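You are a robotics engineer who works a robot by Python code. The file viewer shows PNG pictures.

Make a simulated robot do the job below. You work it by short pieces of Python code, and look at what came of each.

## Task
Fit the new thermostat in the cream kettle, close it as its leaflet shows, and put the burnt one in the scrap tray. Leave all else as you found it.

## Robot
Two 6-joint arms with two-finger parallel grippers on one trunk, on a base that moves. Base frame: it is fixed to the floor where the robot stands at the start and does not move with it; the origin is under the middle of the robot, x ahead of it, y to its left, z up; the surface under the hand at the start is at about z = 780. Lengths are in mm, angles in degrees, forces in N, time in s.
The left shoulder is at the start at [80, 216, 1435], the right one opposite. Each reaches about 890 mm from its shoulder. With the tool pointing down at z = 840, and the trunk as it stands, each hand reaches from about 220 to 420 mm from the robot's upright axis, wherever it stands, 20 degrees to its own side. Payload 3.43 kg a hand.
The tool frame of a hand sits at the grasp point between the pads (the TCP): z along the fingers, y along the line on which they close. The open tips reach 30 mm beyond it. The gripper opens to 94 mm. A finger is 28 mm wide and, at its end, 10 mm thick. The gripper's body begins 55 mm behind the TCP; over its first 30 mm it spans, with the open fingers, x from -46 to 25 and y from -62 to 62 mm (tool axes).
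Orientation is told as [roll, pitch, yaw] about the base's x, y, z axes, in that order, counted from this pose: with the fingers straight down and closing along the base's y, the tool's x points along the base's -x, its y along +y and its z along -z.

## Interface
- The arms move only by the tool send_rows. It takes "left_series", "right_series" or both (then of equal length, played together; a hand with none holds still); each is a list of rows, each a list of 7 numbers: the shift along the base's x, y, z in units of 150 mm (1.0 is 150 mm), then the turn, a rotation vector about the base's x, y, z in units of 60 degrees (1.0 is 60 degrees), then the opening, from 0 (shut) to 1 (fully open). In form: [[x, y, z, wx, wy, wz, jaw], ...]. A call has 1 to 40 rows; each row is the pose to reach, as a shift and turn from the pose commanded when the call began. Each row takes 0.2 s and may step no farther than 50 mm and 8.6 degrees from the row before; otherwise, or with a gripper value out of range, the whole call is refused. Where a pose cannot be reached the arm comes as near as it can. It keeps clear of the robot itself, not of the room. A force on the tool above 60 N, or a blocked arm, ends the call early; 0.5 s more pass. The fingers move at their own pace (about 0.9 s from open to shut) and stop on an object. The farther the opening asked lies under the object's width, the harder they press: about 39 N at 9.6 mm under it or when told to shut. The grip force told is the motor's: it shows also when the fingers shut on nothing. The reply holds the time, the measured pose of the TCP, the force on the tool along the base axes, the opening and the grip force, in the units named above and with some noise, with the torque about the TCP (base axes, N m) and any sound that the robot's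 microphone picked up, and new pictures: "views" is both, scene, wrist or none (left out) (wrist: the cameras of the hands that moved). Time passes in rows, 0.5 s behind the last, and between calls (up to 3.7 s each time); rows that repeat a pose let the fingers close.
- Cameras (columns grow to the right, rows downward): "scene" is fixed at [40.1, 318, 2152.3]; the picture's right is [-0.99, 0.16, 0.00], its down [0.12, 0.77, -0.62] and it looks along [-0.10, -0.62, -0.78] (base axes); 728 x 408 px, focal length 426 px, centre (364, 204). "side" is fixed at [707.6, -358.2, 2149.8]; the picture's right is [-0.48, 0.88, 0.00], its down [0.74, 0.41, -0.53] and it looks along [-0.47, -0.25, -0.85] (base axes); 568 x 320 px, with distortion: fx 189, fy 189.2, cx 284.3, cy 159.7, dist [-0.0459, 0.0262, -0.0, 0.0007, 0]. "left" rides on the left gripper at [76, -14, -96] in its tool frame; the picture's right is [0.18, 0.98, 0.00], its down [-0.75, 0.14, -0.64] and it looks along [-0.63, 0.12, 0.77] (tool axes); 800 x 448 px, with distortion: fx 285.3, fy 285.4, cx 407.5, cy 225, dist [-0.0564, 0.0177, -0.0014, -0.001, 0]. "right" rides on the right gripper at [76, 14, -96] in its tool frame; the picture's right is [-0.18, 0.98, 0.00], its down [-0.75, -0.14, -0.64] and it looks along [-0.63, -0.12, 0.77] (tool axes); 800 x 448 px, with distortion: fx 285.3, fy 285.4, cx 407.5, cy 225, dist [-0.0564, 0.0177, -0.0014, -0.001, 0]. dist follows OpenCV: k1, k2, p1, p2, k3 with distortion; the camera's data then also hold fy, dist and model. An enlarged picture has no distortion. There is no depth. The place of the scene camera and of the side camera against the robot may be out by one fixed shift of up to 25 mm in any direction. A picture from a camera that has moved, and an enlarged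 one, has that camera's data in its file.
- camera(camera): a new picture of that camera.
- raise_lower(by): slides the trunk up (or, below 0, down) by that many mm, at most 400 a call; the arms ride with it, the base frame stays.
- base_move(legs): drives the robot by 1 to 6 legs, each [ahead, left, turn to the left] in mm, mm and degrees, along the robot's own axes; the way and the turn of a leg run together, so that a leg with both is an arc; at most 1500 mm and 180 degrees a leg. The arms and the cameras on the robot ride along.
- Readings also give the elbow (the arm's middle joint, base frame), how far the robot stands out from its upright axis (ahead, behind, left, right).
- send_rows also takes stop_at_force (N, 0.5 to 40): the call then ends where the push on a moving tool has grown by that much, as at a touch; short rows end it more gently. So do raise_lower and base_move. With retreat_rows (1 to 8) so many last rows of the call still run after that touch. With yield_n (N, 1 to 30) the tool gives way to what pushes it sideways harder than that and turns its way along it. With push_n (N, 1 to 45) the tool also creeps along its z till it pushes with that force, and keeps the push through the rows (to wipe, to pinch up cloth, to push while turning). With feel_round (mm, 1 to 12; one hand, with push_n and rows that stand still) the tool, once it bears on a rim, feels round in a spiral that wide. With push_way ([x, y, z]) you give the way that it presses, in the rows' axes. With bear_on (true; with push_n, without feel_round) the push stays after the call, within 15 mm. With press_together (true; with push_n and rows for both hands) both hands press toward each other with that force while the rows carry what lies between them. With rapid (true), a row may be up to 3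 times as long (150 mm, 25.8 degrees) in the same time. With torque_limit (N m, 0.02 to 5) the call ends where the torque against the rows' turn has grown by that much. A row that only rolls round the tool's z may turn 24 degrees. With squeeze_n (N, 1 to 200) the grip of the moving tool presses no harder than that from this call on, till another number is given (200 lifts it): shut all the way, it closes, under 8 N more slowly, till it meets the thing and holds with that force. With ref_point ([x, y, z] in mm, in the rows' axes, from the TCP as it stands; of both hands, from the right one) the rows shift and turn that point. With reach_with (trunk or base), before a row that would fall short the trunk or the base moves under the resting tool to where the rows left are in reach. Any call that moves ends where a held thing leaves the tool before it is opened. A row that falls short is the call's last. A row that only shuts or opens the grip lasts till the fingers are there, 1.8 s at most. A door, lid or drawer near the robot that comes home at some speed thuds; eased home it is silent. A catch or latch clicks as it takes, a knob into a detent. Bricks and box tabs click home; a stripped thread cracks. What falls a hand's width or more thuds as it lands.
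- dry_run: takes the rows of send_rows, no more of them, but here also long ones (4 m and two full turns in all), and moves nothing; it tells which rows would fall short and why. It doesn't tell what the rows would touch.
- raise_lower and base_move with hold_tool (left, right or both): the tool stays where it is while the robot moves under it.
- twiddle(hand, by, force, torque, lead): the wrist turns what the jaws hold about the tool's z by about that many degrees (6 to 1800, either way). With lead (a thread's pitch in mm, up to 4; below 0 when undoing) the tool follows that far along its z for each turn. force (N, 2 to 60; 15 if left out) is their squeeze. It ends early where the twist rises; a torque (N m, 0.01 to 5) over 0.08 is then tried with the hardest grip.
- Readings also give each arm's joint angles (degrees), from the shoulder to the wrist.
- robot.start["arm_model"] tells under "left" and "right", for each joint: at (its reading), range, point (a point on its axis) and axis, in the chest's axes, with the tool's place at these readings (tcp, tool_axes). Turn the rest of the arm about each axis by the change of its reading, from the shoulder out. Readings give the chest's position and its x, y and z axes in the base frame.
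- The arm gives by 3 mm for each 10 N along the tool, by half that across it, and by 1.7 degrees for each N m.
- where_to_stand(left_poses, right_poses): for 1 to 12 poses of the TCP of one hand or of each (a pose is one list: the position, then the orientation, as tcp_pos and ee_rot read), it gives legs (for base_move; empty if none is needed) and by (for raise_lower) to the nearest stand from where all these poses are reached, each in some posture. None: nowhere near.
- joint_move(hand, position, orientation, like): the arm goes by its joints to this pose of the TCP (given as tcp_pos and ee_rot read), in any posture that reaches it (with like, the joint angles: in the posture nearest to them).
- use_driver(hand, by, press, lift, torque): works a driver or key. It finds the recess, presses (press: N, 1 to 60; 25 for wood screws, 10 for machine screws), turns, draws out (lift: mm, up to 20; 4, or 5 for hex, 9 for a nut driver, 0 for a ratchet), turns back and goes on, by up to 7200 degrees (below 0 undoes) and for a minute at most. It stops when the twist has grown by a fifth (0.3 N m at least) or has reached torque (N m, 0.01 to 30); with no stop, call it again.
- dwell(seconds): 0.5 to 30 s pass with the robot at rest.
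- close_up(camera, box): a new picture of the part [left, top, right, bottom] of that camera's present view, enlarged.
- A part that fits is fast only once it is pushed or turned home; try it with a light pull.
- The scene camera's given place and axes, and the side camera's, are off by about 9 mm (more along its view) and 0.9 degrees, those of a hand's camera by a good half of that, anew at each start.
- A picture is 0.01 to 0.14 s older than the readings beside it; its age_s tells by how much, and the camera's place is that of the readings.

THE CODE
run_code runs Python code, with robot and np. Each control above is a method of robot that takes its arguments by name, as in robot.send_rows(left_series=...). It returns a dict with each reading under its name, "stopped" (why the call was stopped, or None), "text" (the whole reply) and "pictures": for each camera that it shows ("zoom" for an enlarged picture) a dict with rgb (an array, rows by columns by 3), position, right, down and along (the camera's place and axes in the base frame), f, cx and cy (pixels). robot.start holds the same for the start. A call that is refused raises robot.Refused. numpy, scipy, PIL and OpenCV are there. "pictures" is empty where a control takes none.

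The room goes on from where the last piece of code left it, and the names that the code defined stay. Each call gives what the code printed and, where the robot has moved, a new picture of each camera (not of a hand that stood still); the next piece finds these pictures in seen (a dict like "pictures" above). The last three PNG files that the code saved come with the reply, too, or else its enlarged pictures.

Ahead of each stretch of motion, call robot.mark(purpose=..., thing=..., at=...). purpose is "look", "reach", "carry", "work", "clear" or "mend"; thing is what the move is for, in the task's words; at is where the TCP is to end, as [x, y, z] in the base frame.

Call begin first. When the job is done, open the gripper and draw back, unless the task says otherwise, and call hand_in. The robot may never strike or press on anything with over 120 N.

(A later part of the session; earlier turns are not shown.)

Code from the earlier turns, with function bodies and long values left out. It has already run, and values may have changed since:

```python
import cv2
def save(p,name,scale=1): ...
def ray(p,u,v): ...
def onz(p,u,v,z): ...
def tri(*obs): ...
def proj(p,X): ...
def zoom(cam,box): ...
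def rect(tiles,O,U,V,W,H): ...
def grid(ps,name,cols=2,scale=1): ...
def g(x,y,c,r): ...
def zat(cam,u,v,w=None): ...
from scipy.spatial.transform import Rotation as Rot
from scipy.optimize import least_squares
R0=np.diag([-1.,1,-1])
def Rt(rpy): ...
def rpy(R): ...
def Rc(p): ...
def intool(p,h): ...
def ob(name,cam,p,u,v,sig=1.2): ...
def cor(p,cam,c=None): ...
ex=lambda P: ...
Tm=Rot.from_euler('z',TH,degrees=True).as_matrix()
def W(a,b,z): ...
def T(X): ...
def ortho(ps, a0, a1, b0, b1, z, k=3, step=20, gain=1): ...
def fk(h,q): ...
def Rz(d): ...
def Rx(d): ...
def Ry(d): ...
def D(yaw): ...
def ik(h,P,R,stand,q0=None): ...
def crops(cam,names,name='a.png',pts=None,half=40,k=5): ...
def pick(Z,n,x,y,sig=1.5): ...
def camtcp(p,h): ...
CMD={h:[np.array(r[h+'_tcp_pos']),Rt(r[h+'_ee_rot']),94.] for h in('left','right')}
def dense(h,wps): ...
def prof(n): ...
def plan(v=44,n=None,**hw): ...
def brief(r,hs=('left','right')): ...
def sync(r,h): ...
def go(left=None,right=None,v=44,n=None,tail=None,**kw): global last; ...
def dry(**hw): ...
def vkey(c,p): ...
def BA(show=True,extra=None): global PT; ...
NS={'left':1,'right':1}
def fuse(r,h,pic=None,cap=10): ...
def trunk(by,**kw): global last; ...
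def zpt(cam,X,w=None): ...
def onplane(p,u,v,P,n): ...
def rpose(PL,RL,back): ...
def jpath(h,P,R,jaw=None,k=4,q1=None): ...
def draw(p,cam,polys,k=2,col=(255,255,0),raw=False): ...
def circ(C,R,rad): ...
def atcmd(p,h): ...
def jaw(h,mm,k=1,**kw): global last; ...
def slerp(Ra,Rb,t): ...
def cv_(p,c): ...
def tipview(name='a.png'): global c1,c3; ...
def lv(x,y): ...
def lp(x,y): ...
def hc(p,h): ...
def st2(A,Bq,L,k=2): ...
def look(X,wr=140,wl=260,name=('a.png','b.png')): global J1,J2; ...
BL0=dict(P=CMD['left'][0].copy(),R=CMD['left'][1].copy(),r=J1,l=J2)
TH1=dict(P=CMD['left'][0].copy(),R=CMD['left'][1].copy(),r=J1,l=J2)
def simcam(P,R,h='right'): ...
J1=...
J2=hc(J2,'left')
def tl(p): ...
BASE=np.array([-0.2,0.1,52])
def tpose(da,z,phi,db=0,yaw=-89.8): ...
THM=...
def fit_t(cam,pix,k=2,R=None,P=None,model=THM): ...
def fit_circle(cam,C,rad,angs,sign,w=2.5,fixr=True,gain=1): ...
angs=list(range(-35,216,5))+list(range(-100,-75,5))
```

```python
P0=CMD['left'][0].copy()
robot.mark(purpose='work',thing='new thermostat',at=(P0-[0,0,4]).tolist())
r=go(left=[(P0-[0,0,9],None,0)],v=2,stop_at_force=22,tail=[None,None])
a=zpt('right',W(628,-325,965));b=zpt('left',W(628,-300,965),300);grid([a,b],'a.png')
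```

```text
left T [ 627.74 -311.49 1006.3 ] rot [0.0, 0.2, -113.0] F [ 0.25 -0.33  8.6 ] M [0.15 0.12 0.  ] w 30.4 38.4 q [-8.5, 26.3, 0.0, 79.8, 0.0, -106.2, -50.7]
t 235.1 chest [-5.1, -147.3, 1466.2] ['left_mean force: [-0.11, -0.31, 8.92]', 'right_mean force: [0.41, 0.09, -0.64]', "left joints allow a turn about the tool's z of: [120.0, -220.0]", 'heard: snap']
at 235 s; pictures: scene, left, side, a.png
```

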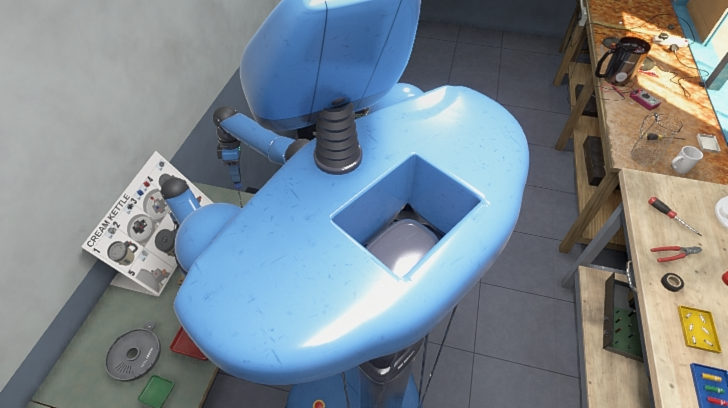

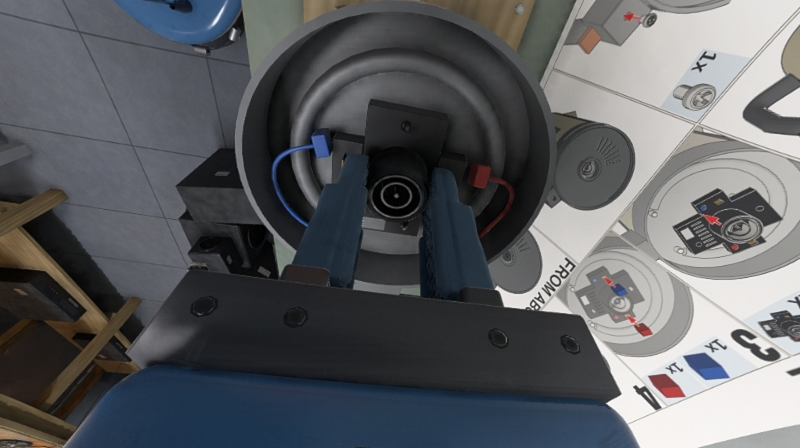

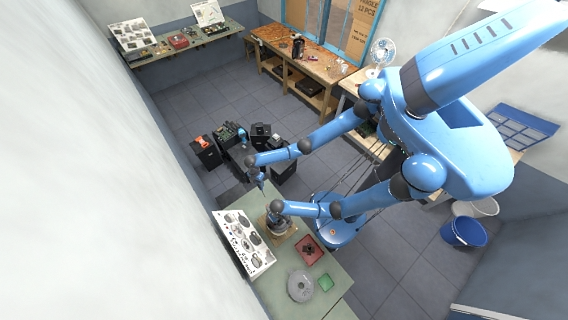

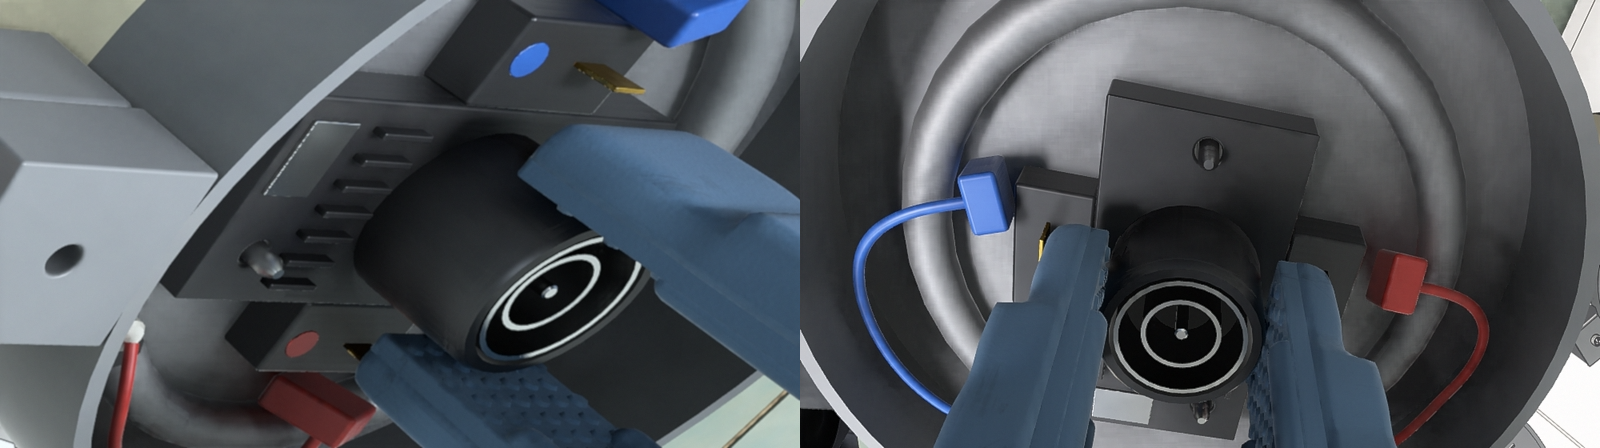

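```python
P0=CMD['left'][0].copy()
r=go(left=[(P0+[0,0,7.3],None,0)],v=3,tail=[None,None]);pull=r['left_mean force'][2]
assert pull<-2,pull
robot.mark(purpose='clear',thing='new thermostat',at=(P0+[0,0,28]).tolist())
r=jaw('left',41);NS['left']=3;fuse(r,'left')
P0=CMD['left'][0].copy()
robot.mark(purpose='reach',thing='blue plug',at=W(579,-304,992.5).tolist())
wl=[(P0+[0,0,20],None,41),(W(610,-309,1032),D(-45),32),(W(585,-305,1025),D(6),24),(W(579,-304,1012),D(10),24)]
dry(left=wl)
r=go(left=wl)
look(W(605,-308,965),150,260)
```

```text
left T [ 627.63 -311.75 1006.8 ] rot [0.0, 0.2, -113.0] F [ 0.    0.76 -3.9 ] M [ 0.04 -0.   -0.03] w 30.4 39.2 q [-8.6, 26.0, 0.0, 80.4, -0.1, -106.5, -50.7]
t 236.4 chest [-2.3, -147.3, 1465.8] ['left_mean force: [0.16, -0.18, -3.47]', 'right_mean force: [0.28, 0.3, -1.08]', "left joints allow a turn about the tool's z of: [120.0, -220.0]"]
left T [ 627.15 -312.39 1008.1 ] rot [0.0, 0.2, -113.0] F [ 0.5  0.1 -0.6] M [ 0.   -0.03  0.  ] w 41.5 0.1 q [-8.6, 26.1, 0.0, 80.5, 0.0, -106.7, -50.6]
t 237.4 chest [-3.5, -146.6, 1467.6] ['left_mean force: [0.29, 0.11, -1.71]', 'right_mean force: [-0.21, 0.06, -0.93]', "left joints allow a turn about the tool's z of: [120.0, -220.0]"]
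left est [ 626.76 -311.71 1007.58] [   0.01    0.05 -112.95] [array([ 627.15, -312.39, 1008.1 ])]
16 rows every row is in reach
left T [ 579.69 -305.13 1012.9 ] rot [0.0, -0.1, -12.9] F [ 0.71  1.39 -0.6 ] M [-0.03 -0.01  0.02] w 23.4 0.1 q [-11.7, 19.7, 0.0, 91.4, -0.1, -111.0, 52.3]
t 240.9 chest [-3.5, -146.5, 1467.6] ["left joints allow a turn about the tool's z of: [220.0, -120.0]"]
left est [ 578.76 -304.38 1012.01] [  0.01  -0.04 -13.04] [array([ 579.69, -305.13, 1012.9 ]), array([ 576.89, -305.16, 1011.17])]
right est [ 594.56 -551.05 1049.89] [10.89 -4.25 -1.71] [array([ 595.31, -551.78, 1049.8 ]), array([ 593.85, -551.17, 1050.73])]
at 241 s; pictures: scene, left, side, a.png, b.png
```

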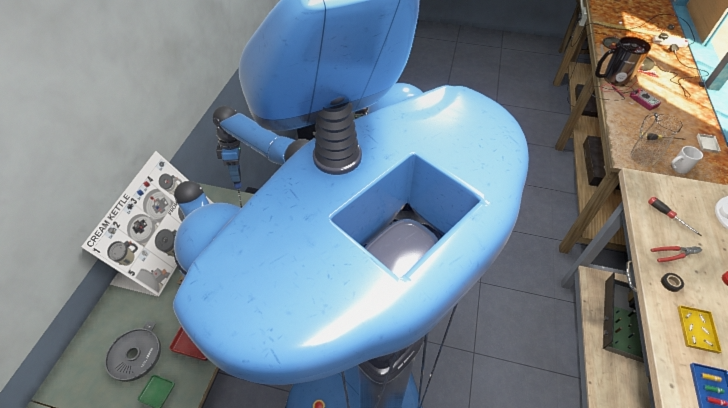

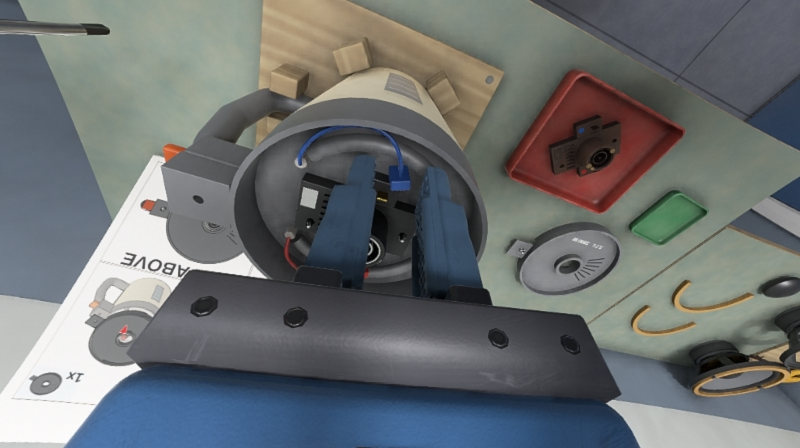

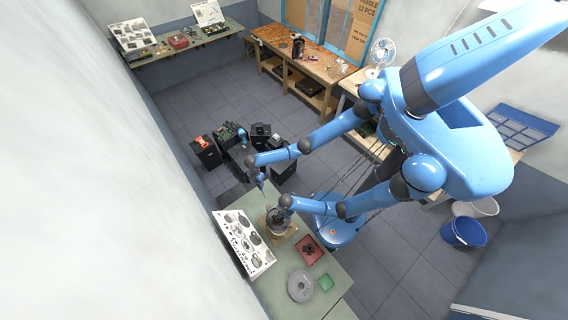

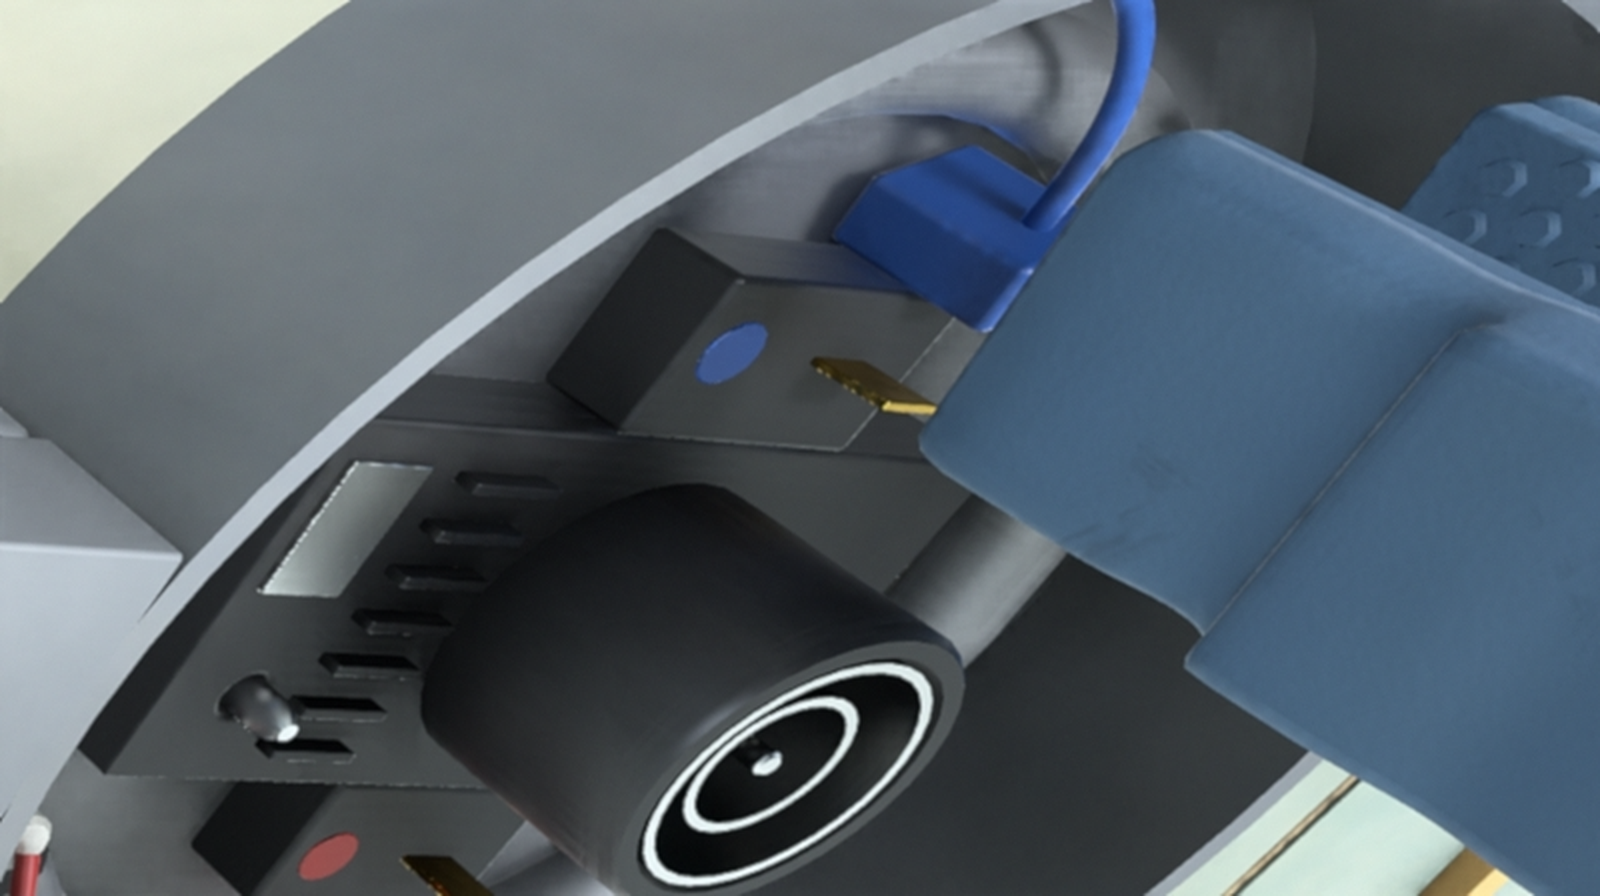

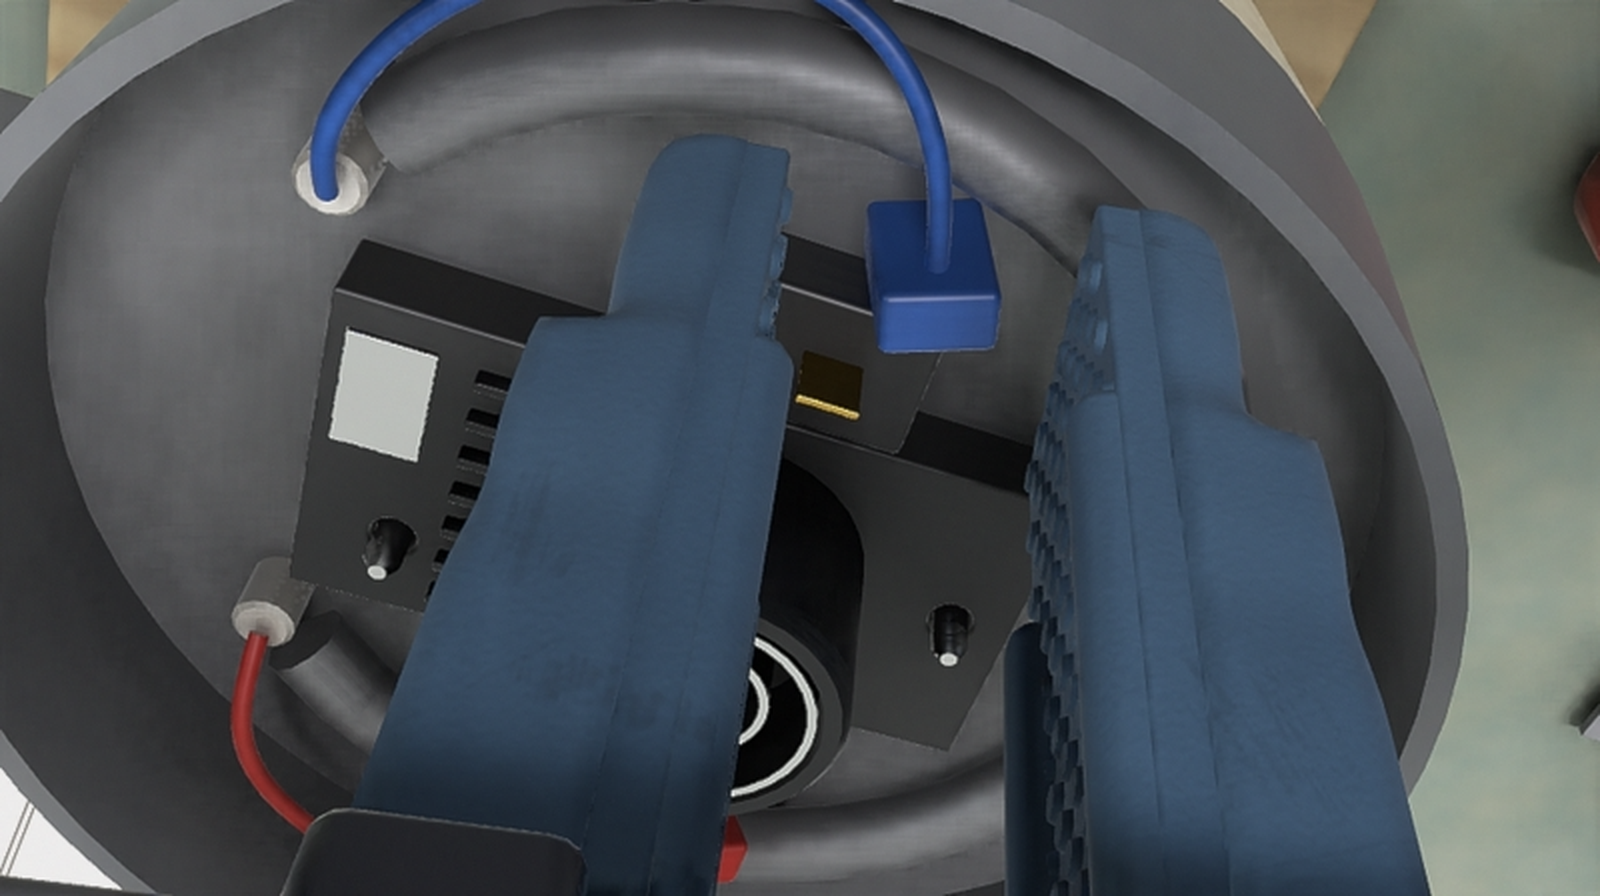

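```python
HALF=np.array([3.35,5.4,6.9])
def sg(s): return np.array([1 if c=='+' else -1 for c in s])
def fitbox(views,c0,k=2,prior=None):
    def res(x):
        R=Tm@Rot.from_euler('xyz',x[3:],degrees=True).as_matrix()
        return np.concatenate([proj(cam,W(*x[:3])+R@(HALF*sg(s)))-np.array(uv)/k for cam,px in views for s,uv in px.items()]+([prior(x)] if prior else []))
    o=least_squares(res,np.r_[c0,0,0,0]);sd=np.sqrt(np.diag(np.linalg.inv(o.jac.T@o.jac)));print('box',o.x,'sd',sd,'rms',np.sqrt(np.mean(o.fun**2)).round(2))
    R=Rot.from_euler('xyz',o.x[3:],degrees=True).as_matrix();print(' top',o.x[:3]+7*R[:,2],'bottom',o.x[:3]-7*R[:,2]);return o.x
def agree(A,Bq,L,k=2):
    # shift camera A so that its rays meet camera B's
    ds=[]
    for u,v in L:
        o1,d1=ray(A,u[0]/k,u[1]/k);o2,d2=ray(Bq,v[0]/k,v[1]/k);n=np.cross(d1,d2);n/=np.linalg.norm(n);ds.append(n*((o2-o1)@n))
    q=dict(A);q['position']=A['position']+np.mean(ds,0);print('shift',T(np.mean(ds,0)));return q
A=agree(J1,J2,[((885,407),(797,399)),((288,732),(377,572))])
m=st2(A,J2,(('tab-b',(885,407),(797,399)),('tabbot',(812,364),(804,351)),('p2',(288,732),(377,572))))
print('tab+b',T(onz(J2,859/2,415/2,m['tab-b'][2])),'p1',T(onz(J2,949/2,659/2,m['p2'][2])))
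x=fitbox([(A,{'---':(872,180),'+--':(833,236),'-+-':(975,145),'--+':(1031,270),'+-+':(985,331)}),(J2,{'---':(868,202),'-+-':(981,198),'--+':(879,298),'-++':(1000,295),'+-+':(879,353),'+++':(997,349)})],[586,-303,962])
```

```text
shift [0.24 0.04 0.2 ]
tab-b [ 598.38 -310.38  969.91] [0.0, 0.0]
tabbot [ 598.33 -310.42  962.07] [0.3, 0.3]
p2 [ 637.28 -345.3   967.71] [0.0, 0.0]
tab+b [ 598.03 -304.21  969.91] p1 [ 627.27 -284.22  967.71]
box [ 586.   -301.46  960.8    -9.85    8.27   16.89] sd [0.07 0.09 0.1  0.54 0.55 0.69] rms 2.09
 top [ 586.6  -300.03  967.63] bottom [ 585.4  -302.89  953.98]
at 241 s; pictures: none, as the robot has not moved
```

```python
def Dp(yaw,pitch,roll=0): return Tm@Rz(yaw)@Ry(pitch)@Rx(roll)@R0
Rg=Dp(4,6);G=W(586.2,-300.7,961.3);Pg=G-Rg@[-9.3,0,30]
dry(left=[(Pg+[0,0,10],Rg,19.5),(Pg,Rg,19.5)])
r=go(left=[(Pg+[0,0,10],Rg,19.5),(Pg,Rg,19.5)],v=9,stop_at_force=3)
look(W(595,-305,965),150,220)
```

```text
2 rows every row is in reach
STOPPED stopped in row 10 (left hand): the force on the tool changed by as much as was asked; the commanded pose now lies on the row's line, as far along as the tool got
left T [ 580.32 -299.97  993.4 ] rot [-0.2, 5.8, -19.1] F [-1.18  0.47  1.7 ] M [-0.03 -0.    0.01] w 20.5 0.0 q [-9.3, 21.0, 0.0, 86.0, 4.5, -111.0, 45.4]
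t 243.6 chest [-3.6, -146.5, 1467.5] ["left joints allow a turn about the tool's z of: [210.0, -120.0]", "stopped in row 10 (left hand): the force on the tool changed by as much as was asked; the commanded pose now lies on the row's line, as far along as the tool got"]
left est [ 580.09 -300.2   993.31] [ -0.19   5.8  -19.08] [array([ 580.32, -299.97,  993.4 ]), array([ 578.46, -301.81,  992.65])]
right est [ 594.55 -551.12 1049.93] [10.89 -4.24 -1.71] [array([ 595.22, -551.82, 1049.7 ]), array([ 593.85, -551.15, 1050.63])]
at 244 s; pictures: scene, left, side, a.png, b.png
```

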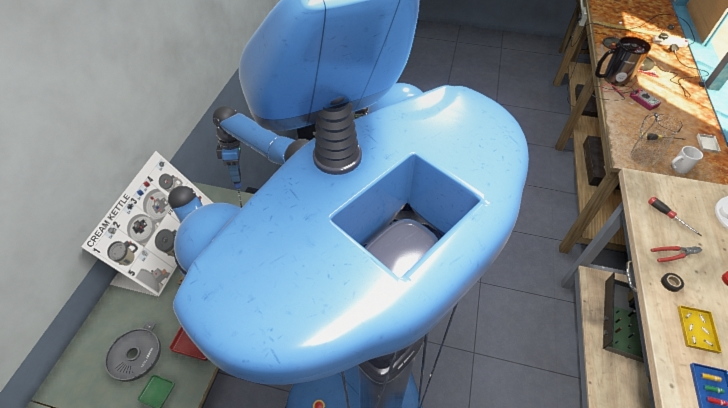

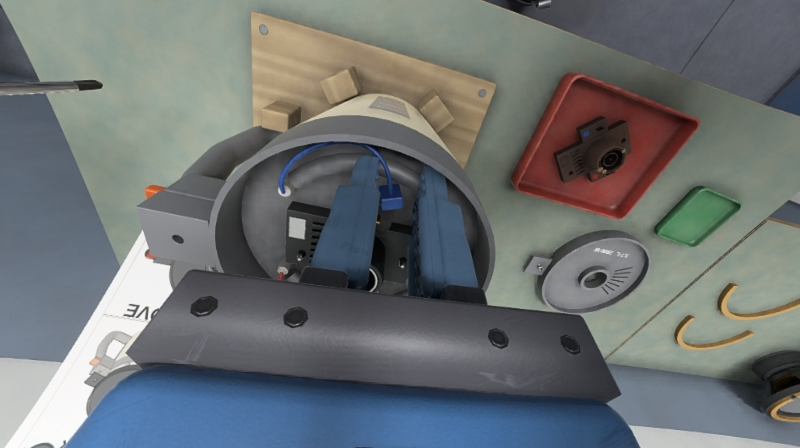

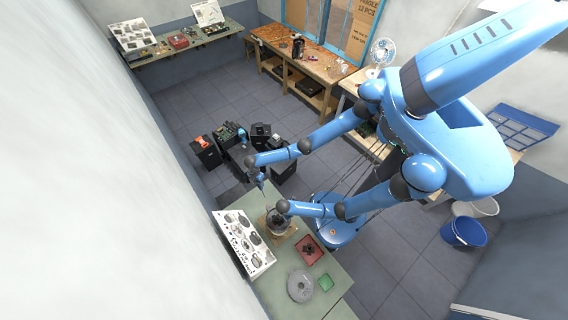

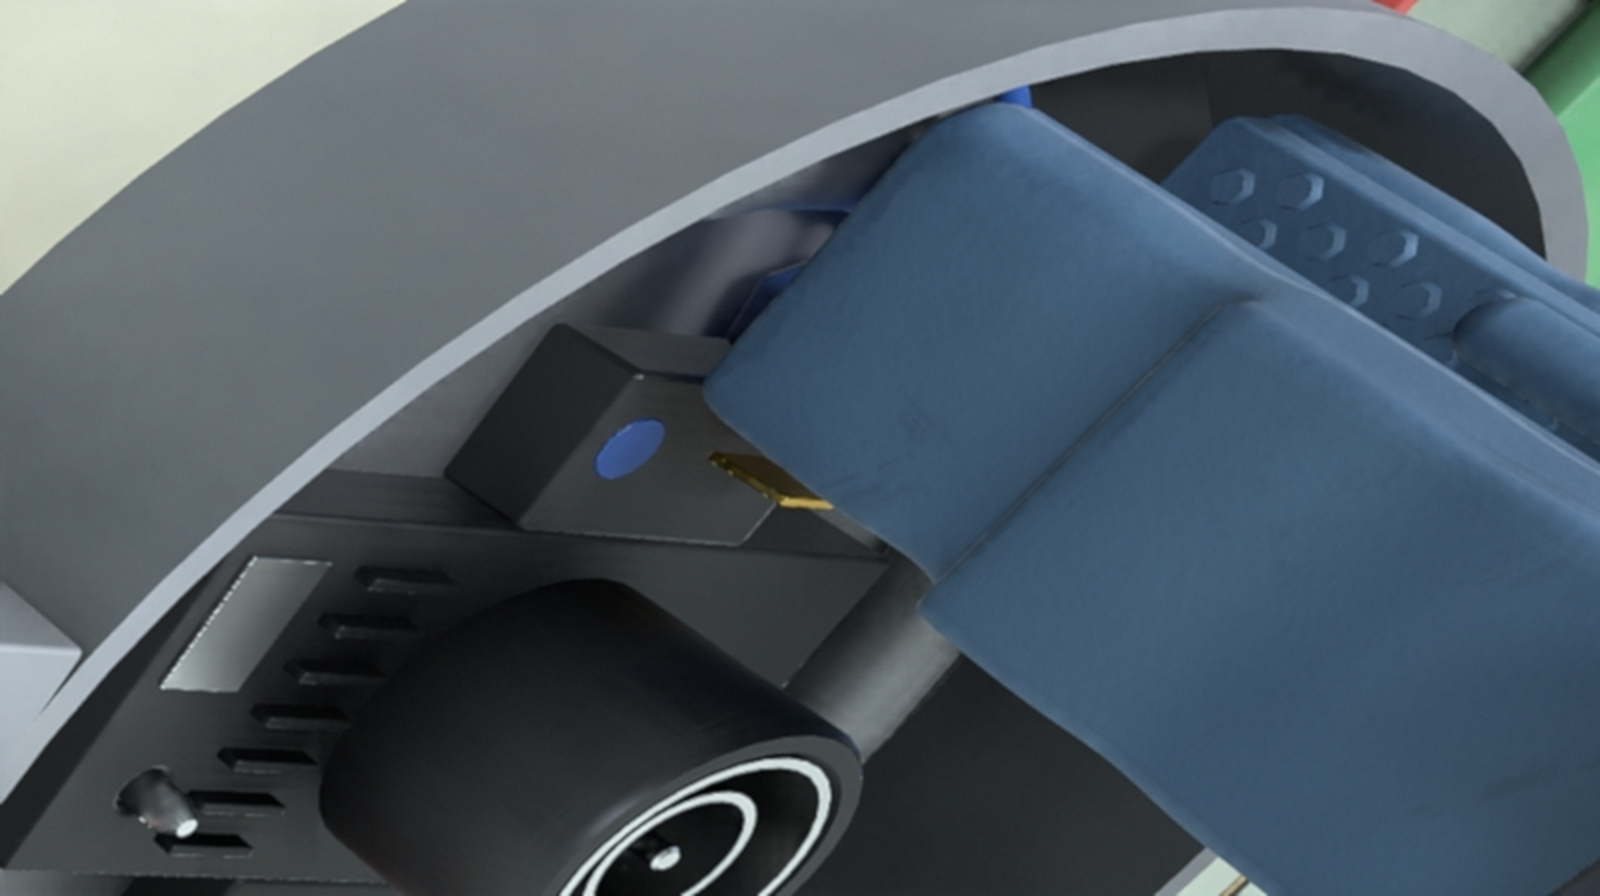

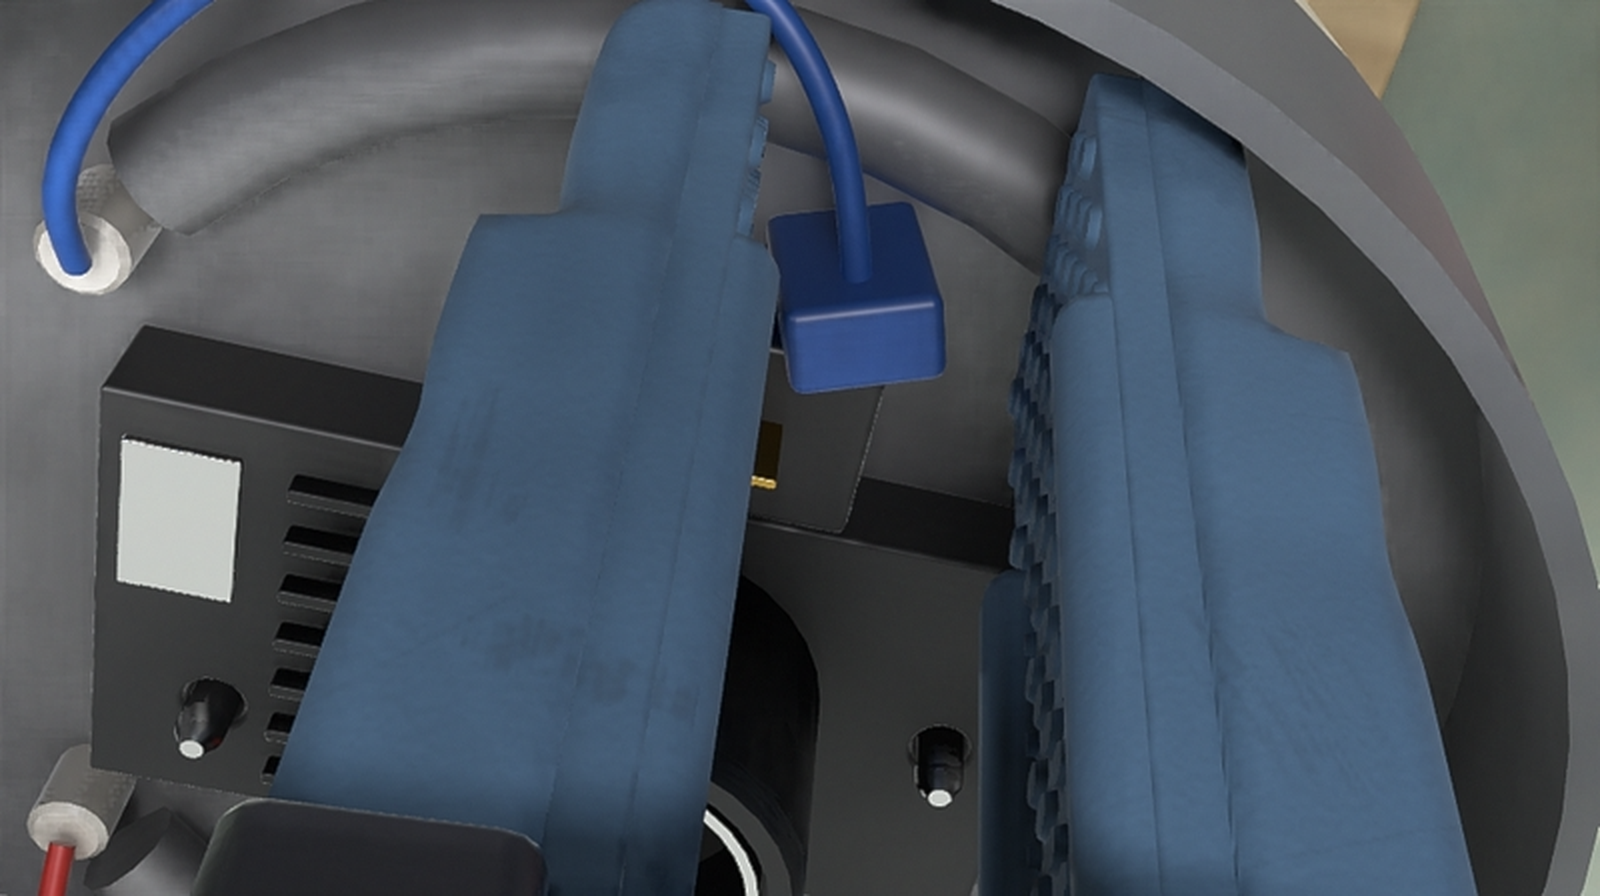

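```python
r=jaw('left',0,2,squeeze_n=30)
g1=zpt('left',W(590,-303,965),160)
if 9.5<r['left_width']<12:
    P0=CMD['left'][0].copy();TB=np.array([598.2,-307.3,969.9])
    Rp=Dp(0.3,0);Pp=W(TB[0],TB[1],TB[2]+4)-Rp@[-9.3,0,38.5]
    robot.mark(purpose='carry',thing='blue plug',at=Pp.tolist())
    r=go(left=[(P0+W(-.5,0,12),None,0),(P0+W(1,-2,20),Dp(3,4),0),(Pp,Rp,0)],v=8)
    NS['left']=3
    look(W(596,-307,972),110,160)
save(g1,'c.png')
```

```text
left T [ 580.07 -299.64  993.5 ] rot [-0.3, 5.8, -19.1] F [ 0.98 -0.78  1.4 ] M [-0.06  0.03  0.04] w 10.9 27.2 q [-9.2, 20.9, 0.0, 86.2, 4.5, -110.9, 45.4]
t 245.0 chest [-3.7, -146.8, 1467.5] ['left_mean force: [-0.32, -0.25, 1.36]', 'right_mean force: [-0.16, 0.03, -0.95]', "left joints allow a turn about the tool's z of: [210.0, -120.0]"]
left T [ 588.89 -309.36 1014.  ] rot [0.5, 0.6, -22.7] F [-0.34  0.29 -0.6 ] M [0.02 0.02 0.  ] w 10.9 26.8 q [-11.1, 21.7, 0.0, 88.6, 0.1, -111.0, 42.0]
t 247.1 chest [-3.5, -146.7, 1467.5] ["left joints allow a turn about the tool's z of: [210.0, -130.0]"]
left est [ 588.74 -308.02 1013.05] [  0.19   0.23 -22.77] [array([ 588.89, -309.36, 1014.  ]), array([ 588.1 , -308.72, 1014.07])]
right est [ 594.56 -551.19 1049.95] [10.89 -4.24 -1.71] [array([ 595.3, -552. , 1049.6]), array([ 593.92, -551.33, 1050.63])]
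at 247 s; pictures: scene, left, side, a.png, b.png, c.png
```

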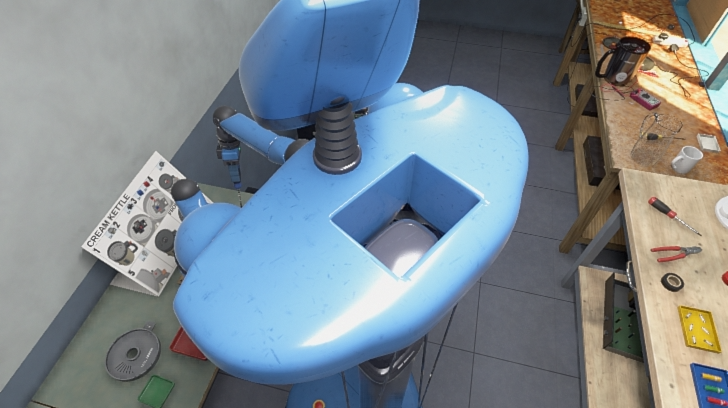

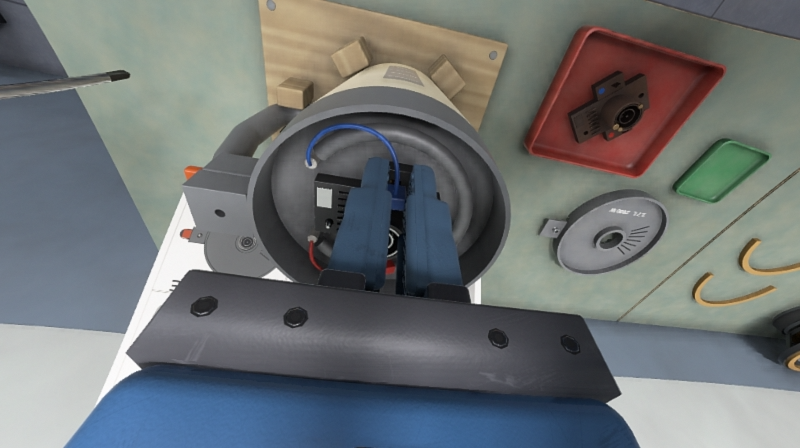

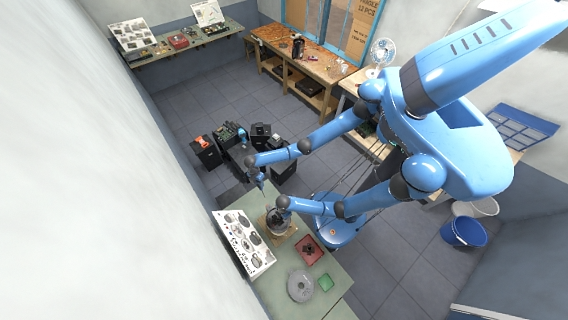

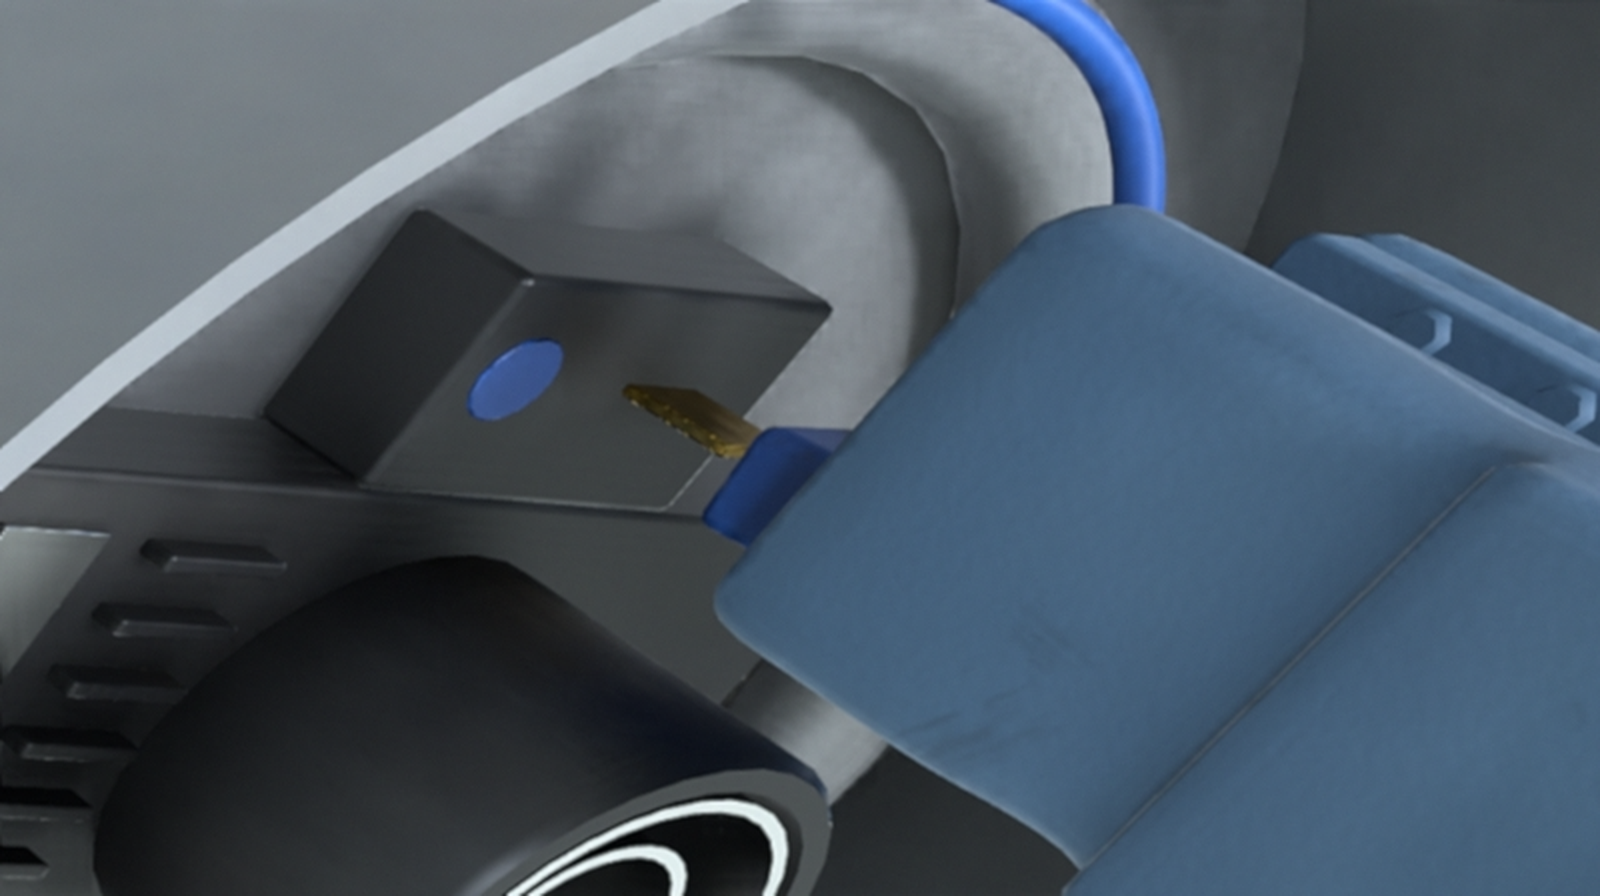

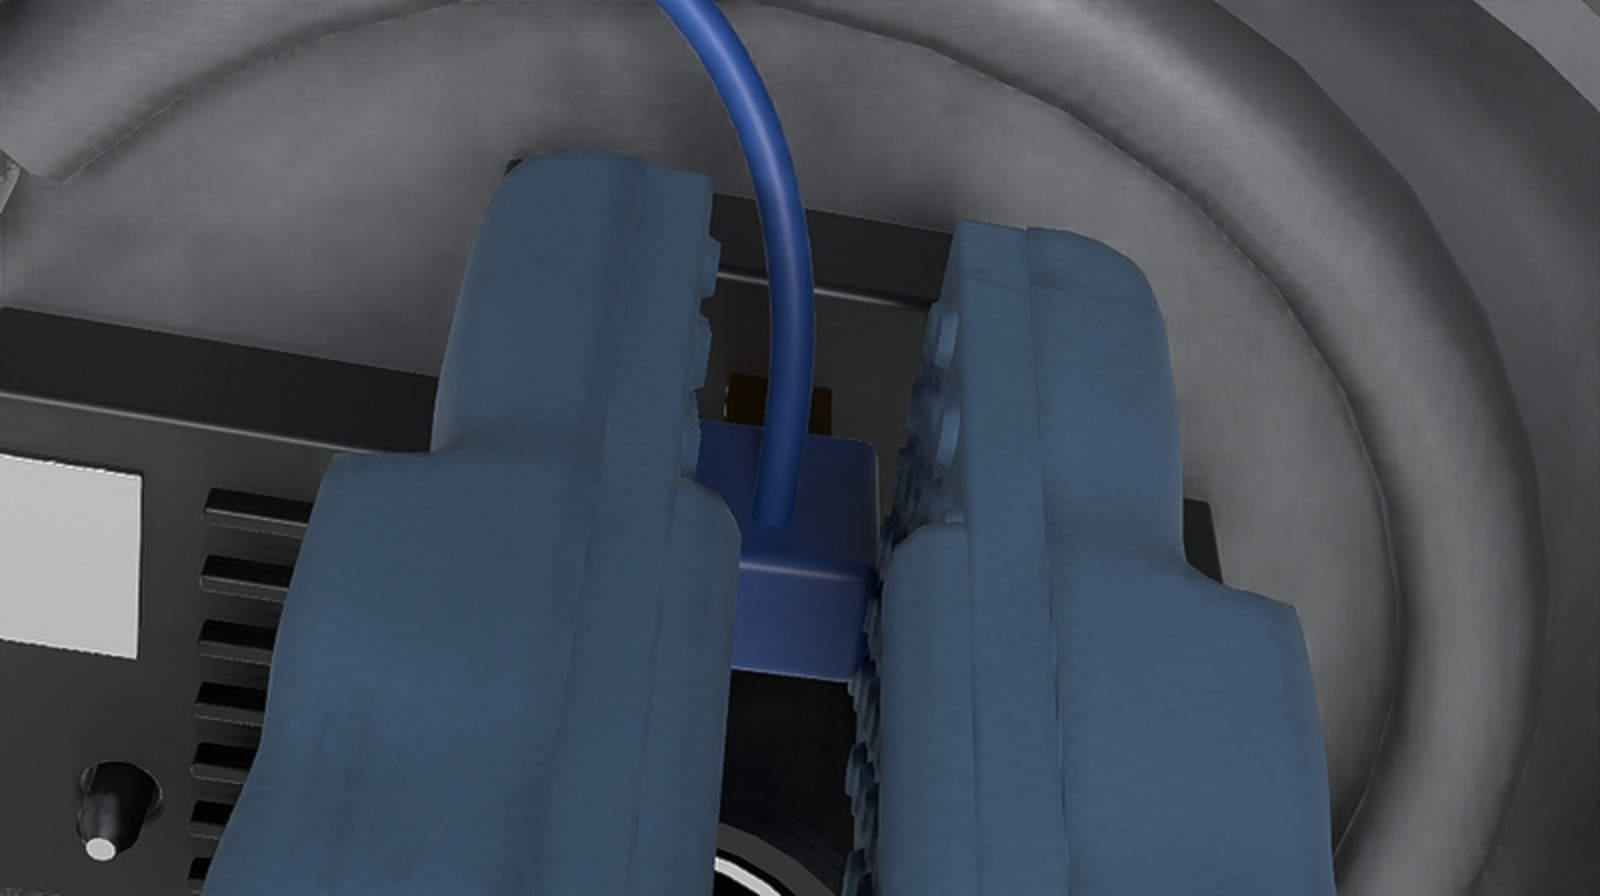

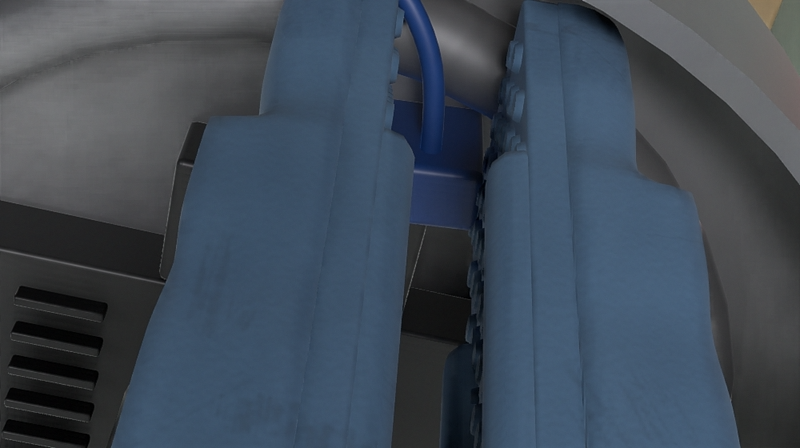

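```python
A=agree(J1,J2,[((626,388),(728,373))])
m=st2(A,J2,(('tabbot',(626,388),(728,373)),))
tb2=T(onz(J2,832/2,388/2,m['tabbot'][2]));print(tb2)
tabc=(m['tabbot']+tb2)/2+[.4,0,0];print('tab centre',tabc,'top by right',T(onplane(A,724/2,455/2,W(*m['tabbot']),W(0,1,0))))
x=fitbox([(A,{'---':(768,427),'+--':(702,519)}),(J2,{'-+-':(876,442),'-++':(872,576),'+++':(858,682)})],[598,-307,981],prior=lambda x:np.array([x[3]/.5,x[5]/.5]))
# same fit on the plug as it sat on the old tab, for the pitch's bias
x0=fitbox([(BL0['l'],{'-+-':((1261-800)*2,184*2),'-++':((1259-800)*2,232*2),'+++':((1254-800)*2,263*2)})],[598,-311,972],prior=lambda x:np.array([x[3]/.5,x[5]/.5,(x[2]-972)/.1]))
```

```text
shift [0.03 0.   0.02]
tabbot [ 597.81 -310.89  962.36] [0.0, 0.0]
[ 597.63 -304.66  962.36]
tab centre [ 598.12 -307.78  962.36] top by right [ 598.1  -310.89  970.37]
box [ 597.54 -307.93  980.04    0.01   -2.61    0.91] sd [0.07 0.07 0.1  0.37 0.55 0.42] rms 1.25
 top [ 597.22 -307.94  987.03] bottom [ 597.86 -307.93  973.05]
box [ 597.94 -311.66  972.     -0.14    3.27    0.23] sd [0.16 0.1  0.1  0.44 1.22 0.48] rms 0.6
 top [ 598.34 -311.64  978.99] bottom [ 597.54 -311.68  965.01]
at 247 s; pictures: none, as the robot has not moved
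```

```python
P0,Rr=CMD['left'][0].copy(),CMD['left'][1].copy()
bot=Rr.T@(W(597.86,-307.93,973.05)-P0);print(bot)
Rn=Tm@Ry(2.8)@Tm.T@Rr
def ppose(z,a=598.15,b=-307.8): return (W(a,b,z)-Rn@bot,Rn,0)
robot.mark(purpose='work',thing='blue plug',at=ppose(965)[0].tolist())
r=go(left=[ppose(972),ppose(967.5)],v=3,stop_at_force=4)
look(W(596,-307,970),110,160)
```

```text
[-9.28 -0.09 39.97]
left T [ 590.6  -308.52 1009.2 ] rot [0.5, 2.9, -22.7] F [-1.1   0.29  0.1 ] M [ 0.    0.02 -0.03] w 10.9 27.2 q [-10.2, 22.7, 0.0, 86.0, 1.7, -111.3, 41.7]
t 249.6 chest [-3.6, -146.6, 1467.6] ["left joints allow a turn about the tool's z of: [210.0, -130.0]"]
left est [ 590.8  -308.1  1008.04] [  0.29   2.99 -22.75] [array([ 590.6 , -308.52, 1009.2 ]), array([ 590.05, -308.67, 1007.56])]
right est [ 594.56 -551.24 1049.98] [10.89 -4.24 -1.71] [array([ 595.26, -551.91, 1049.7 ]), array([ 593.8 , -551.28, 1050.63])]
at 250 s; pictures: scene, left, side, a.png, b.png
```

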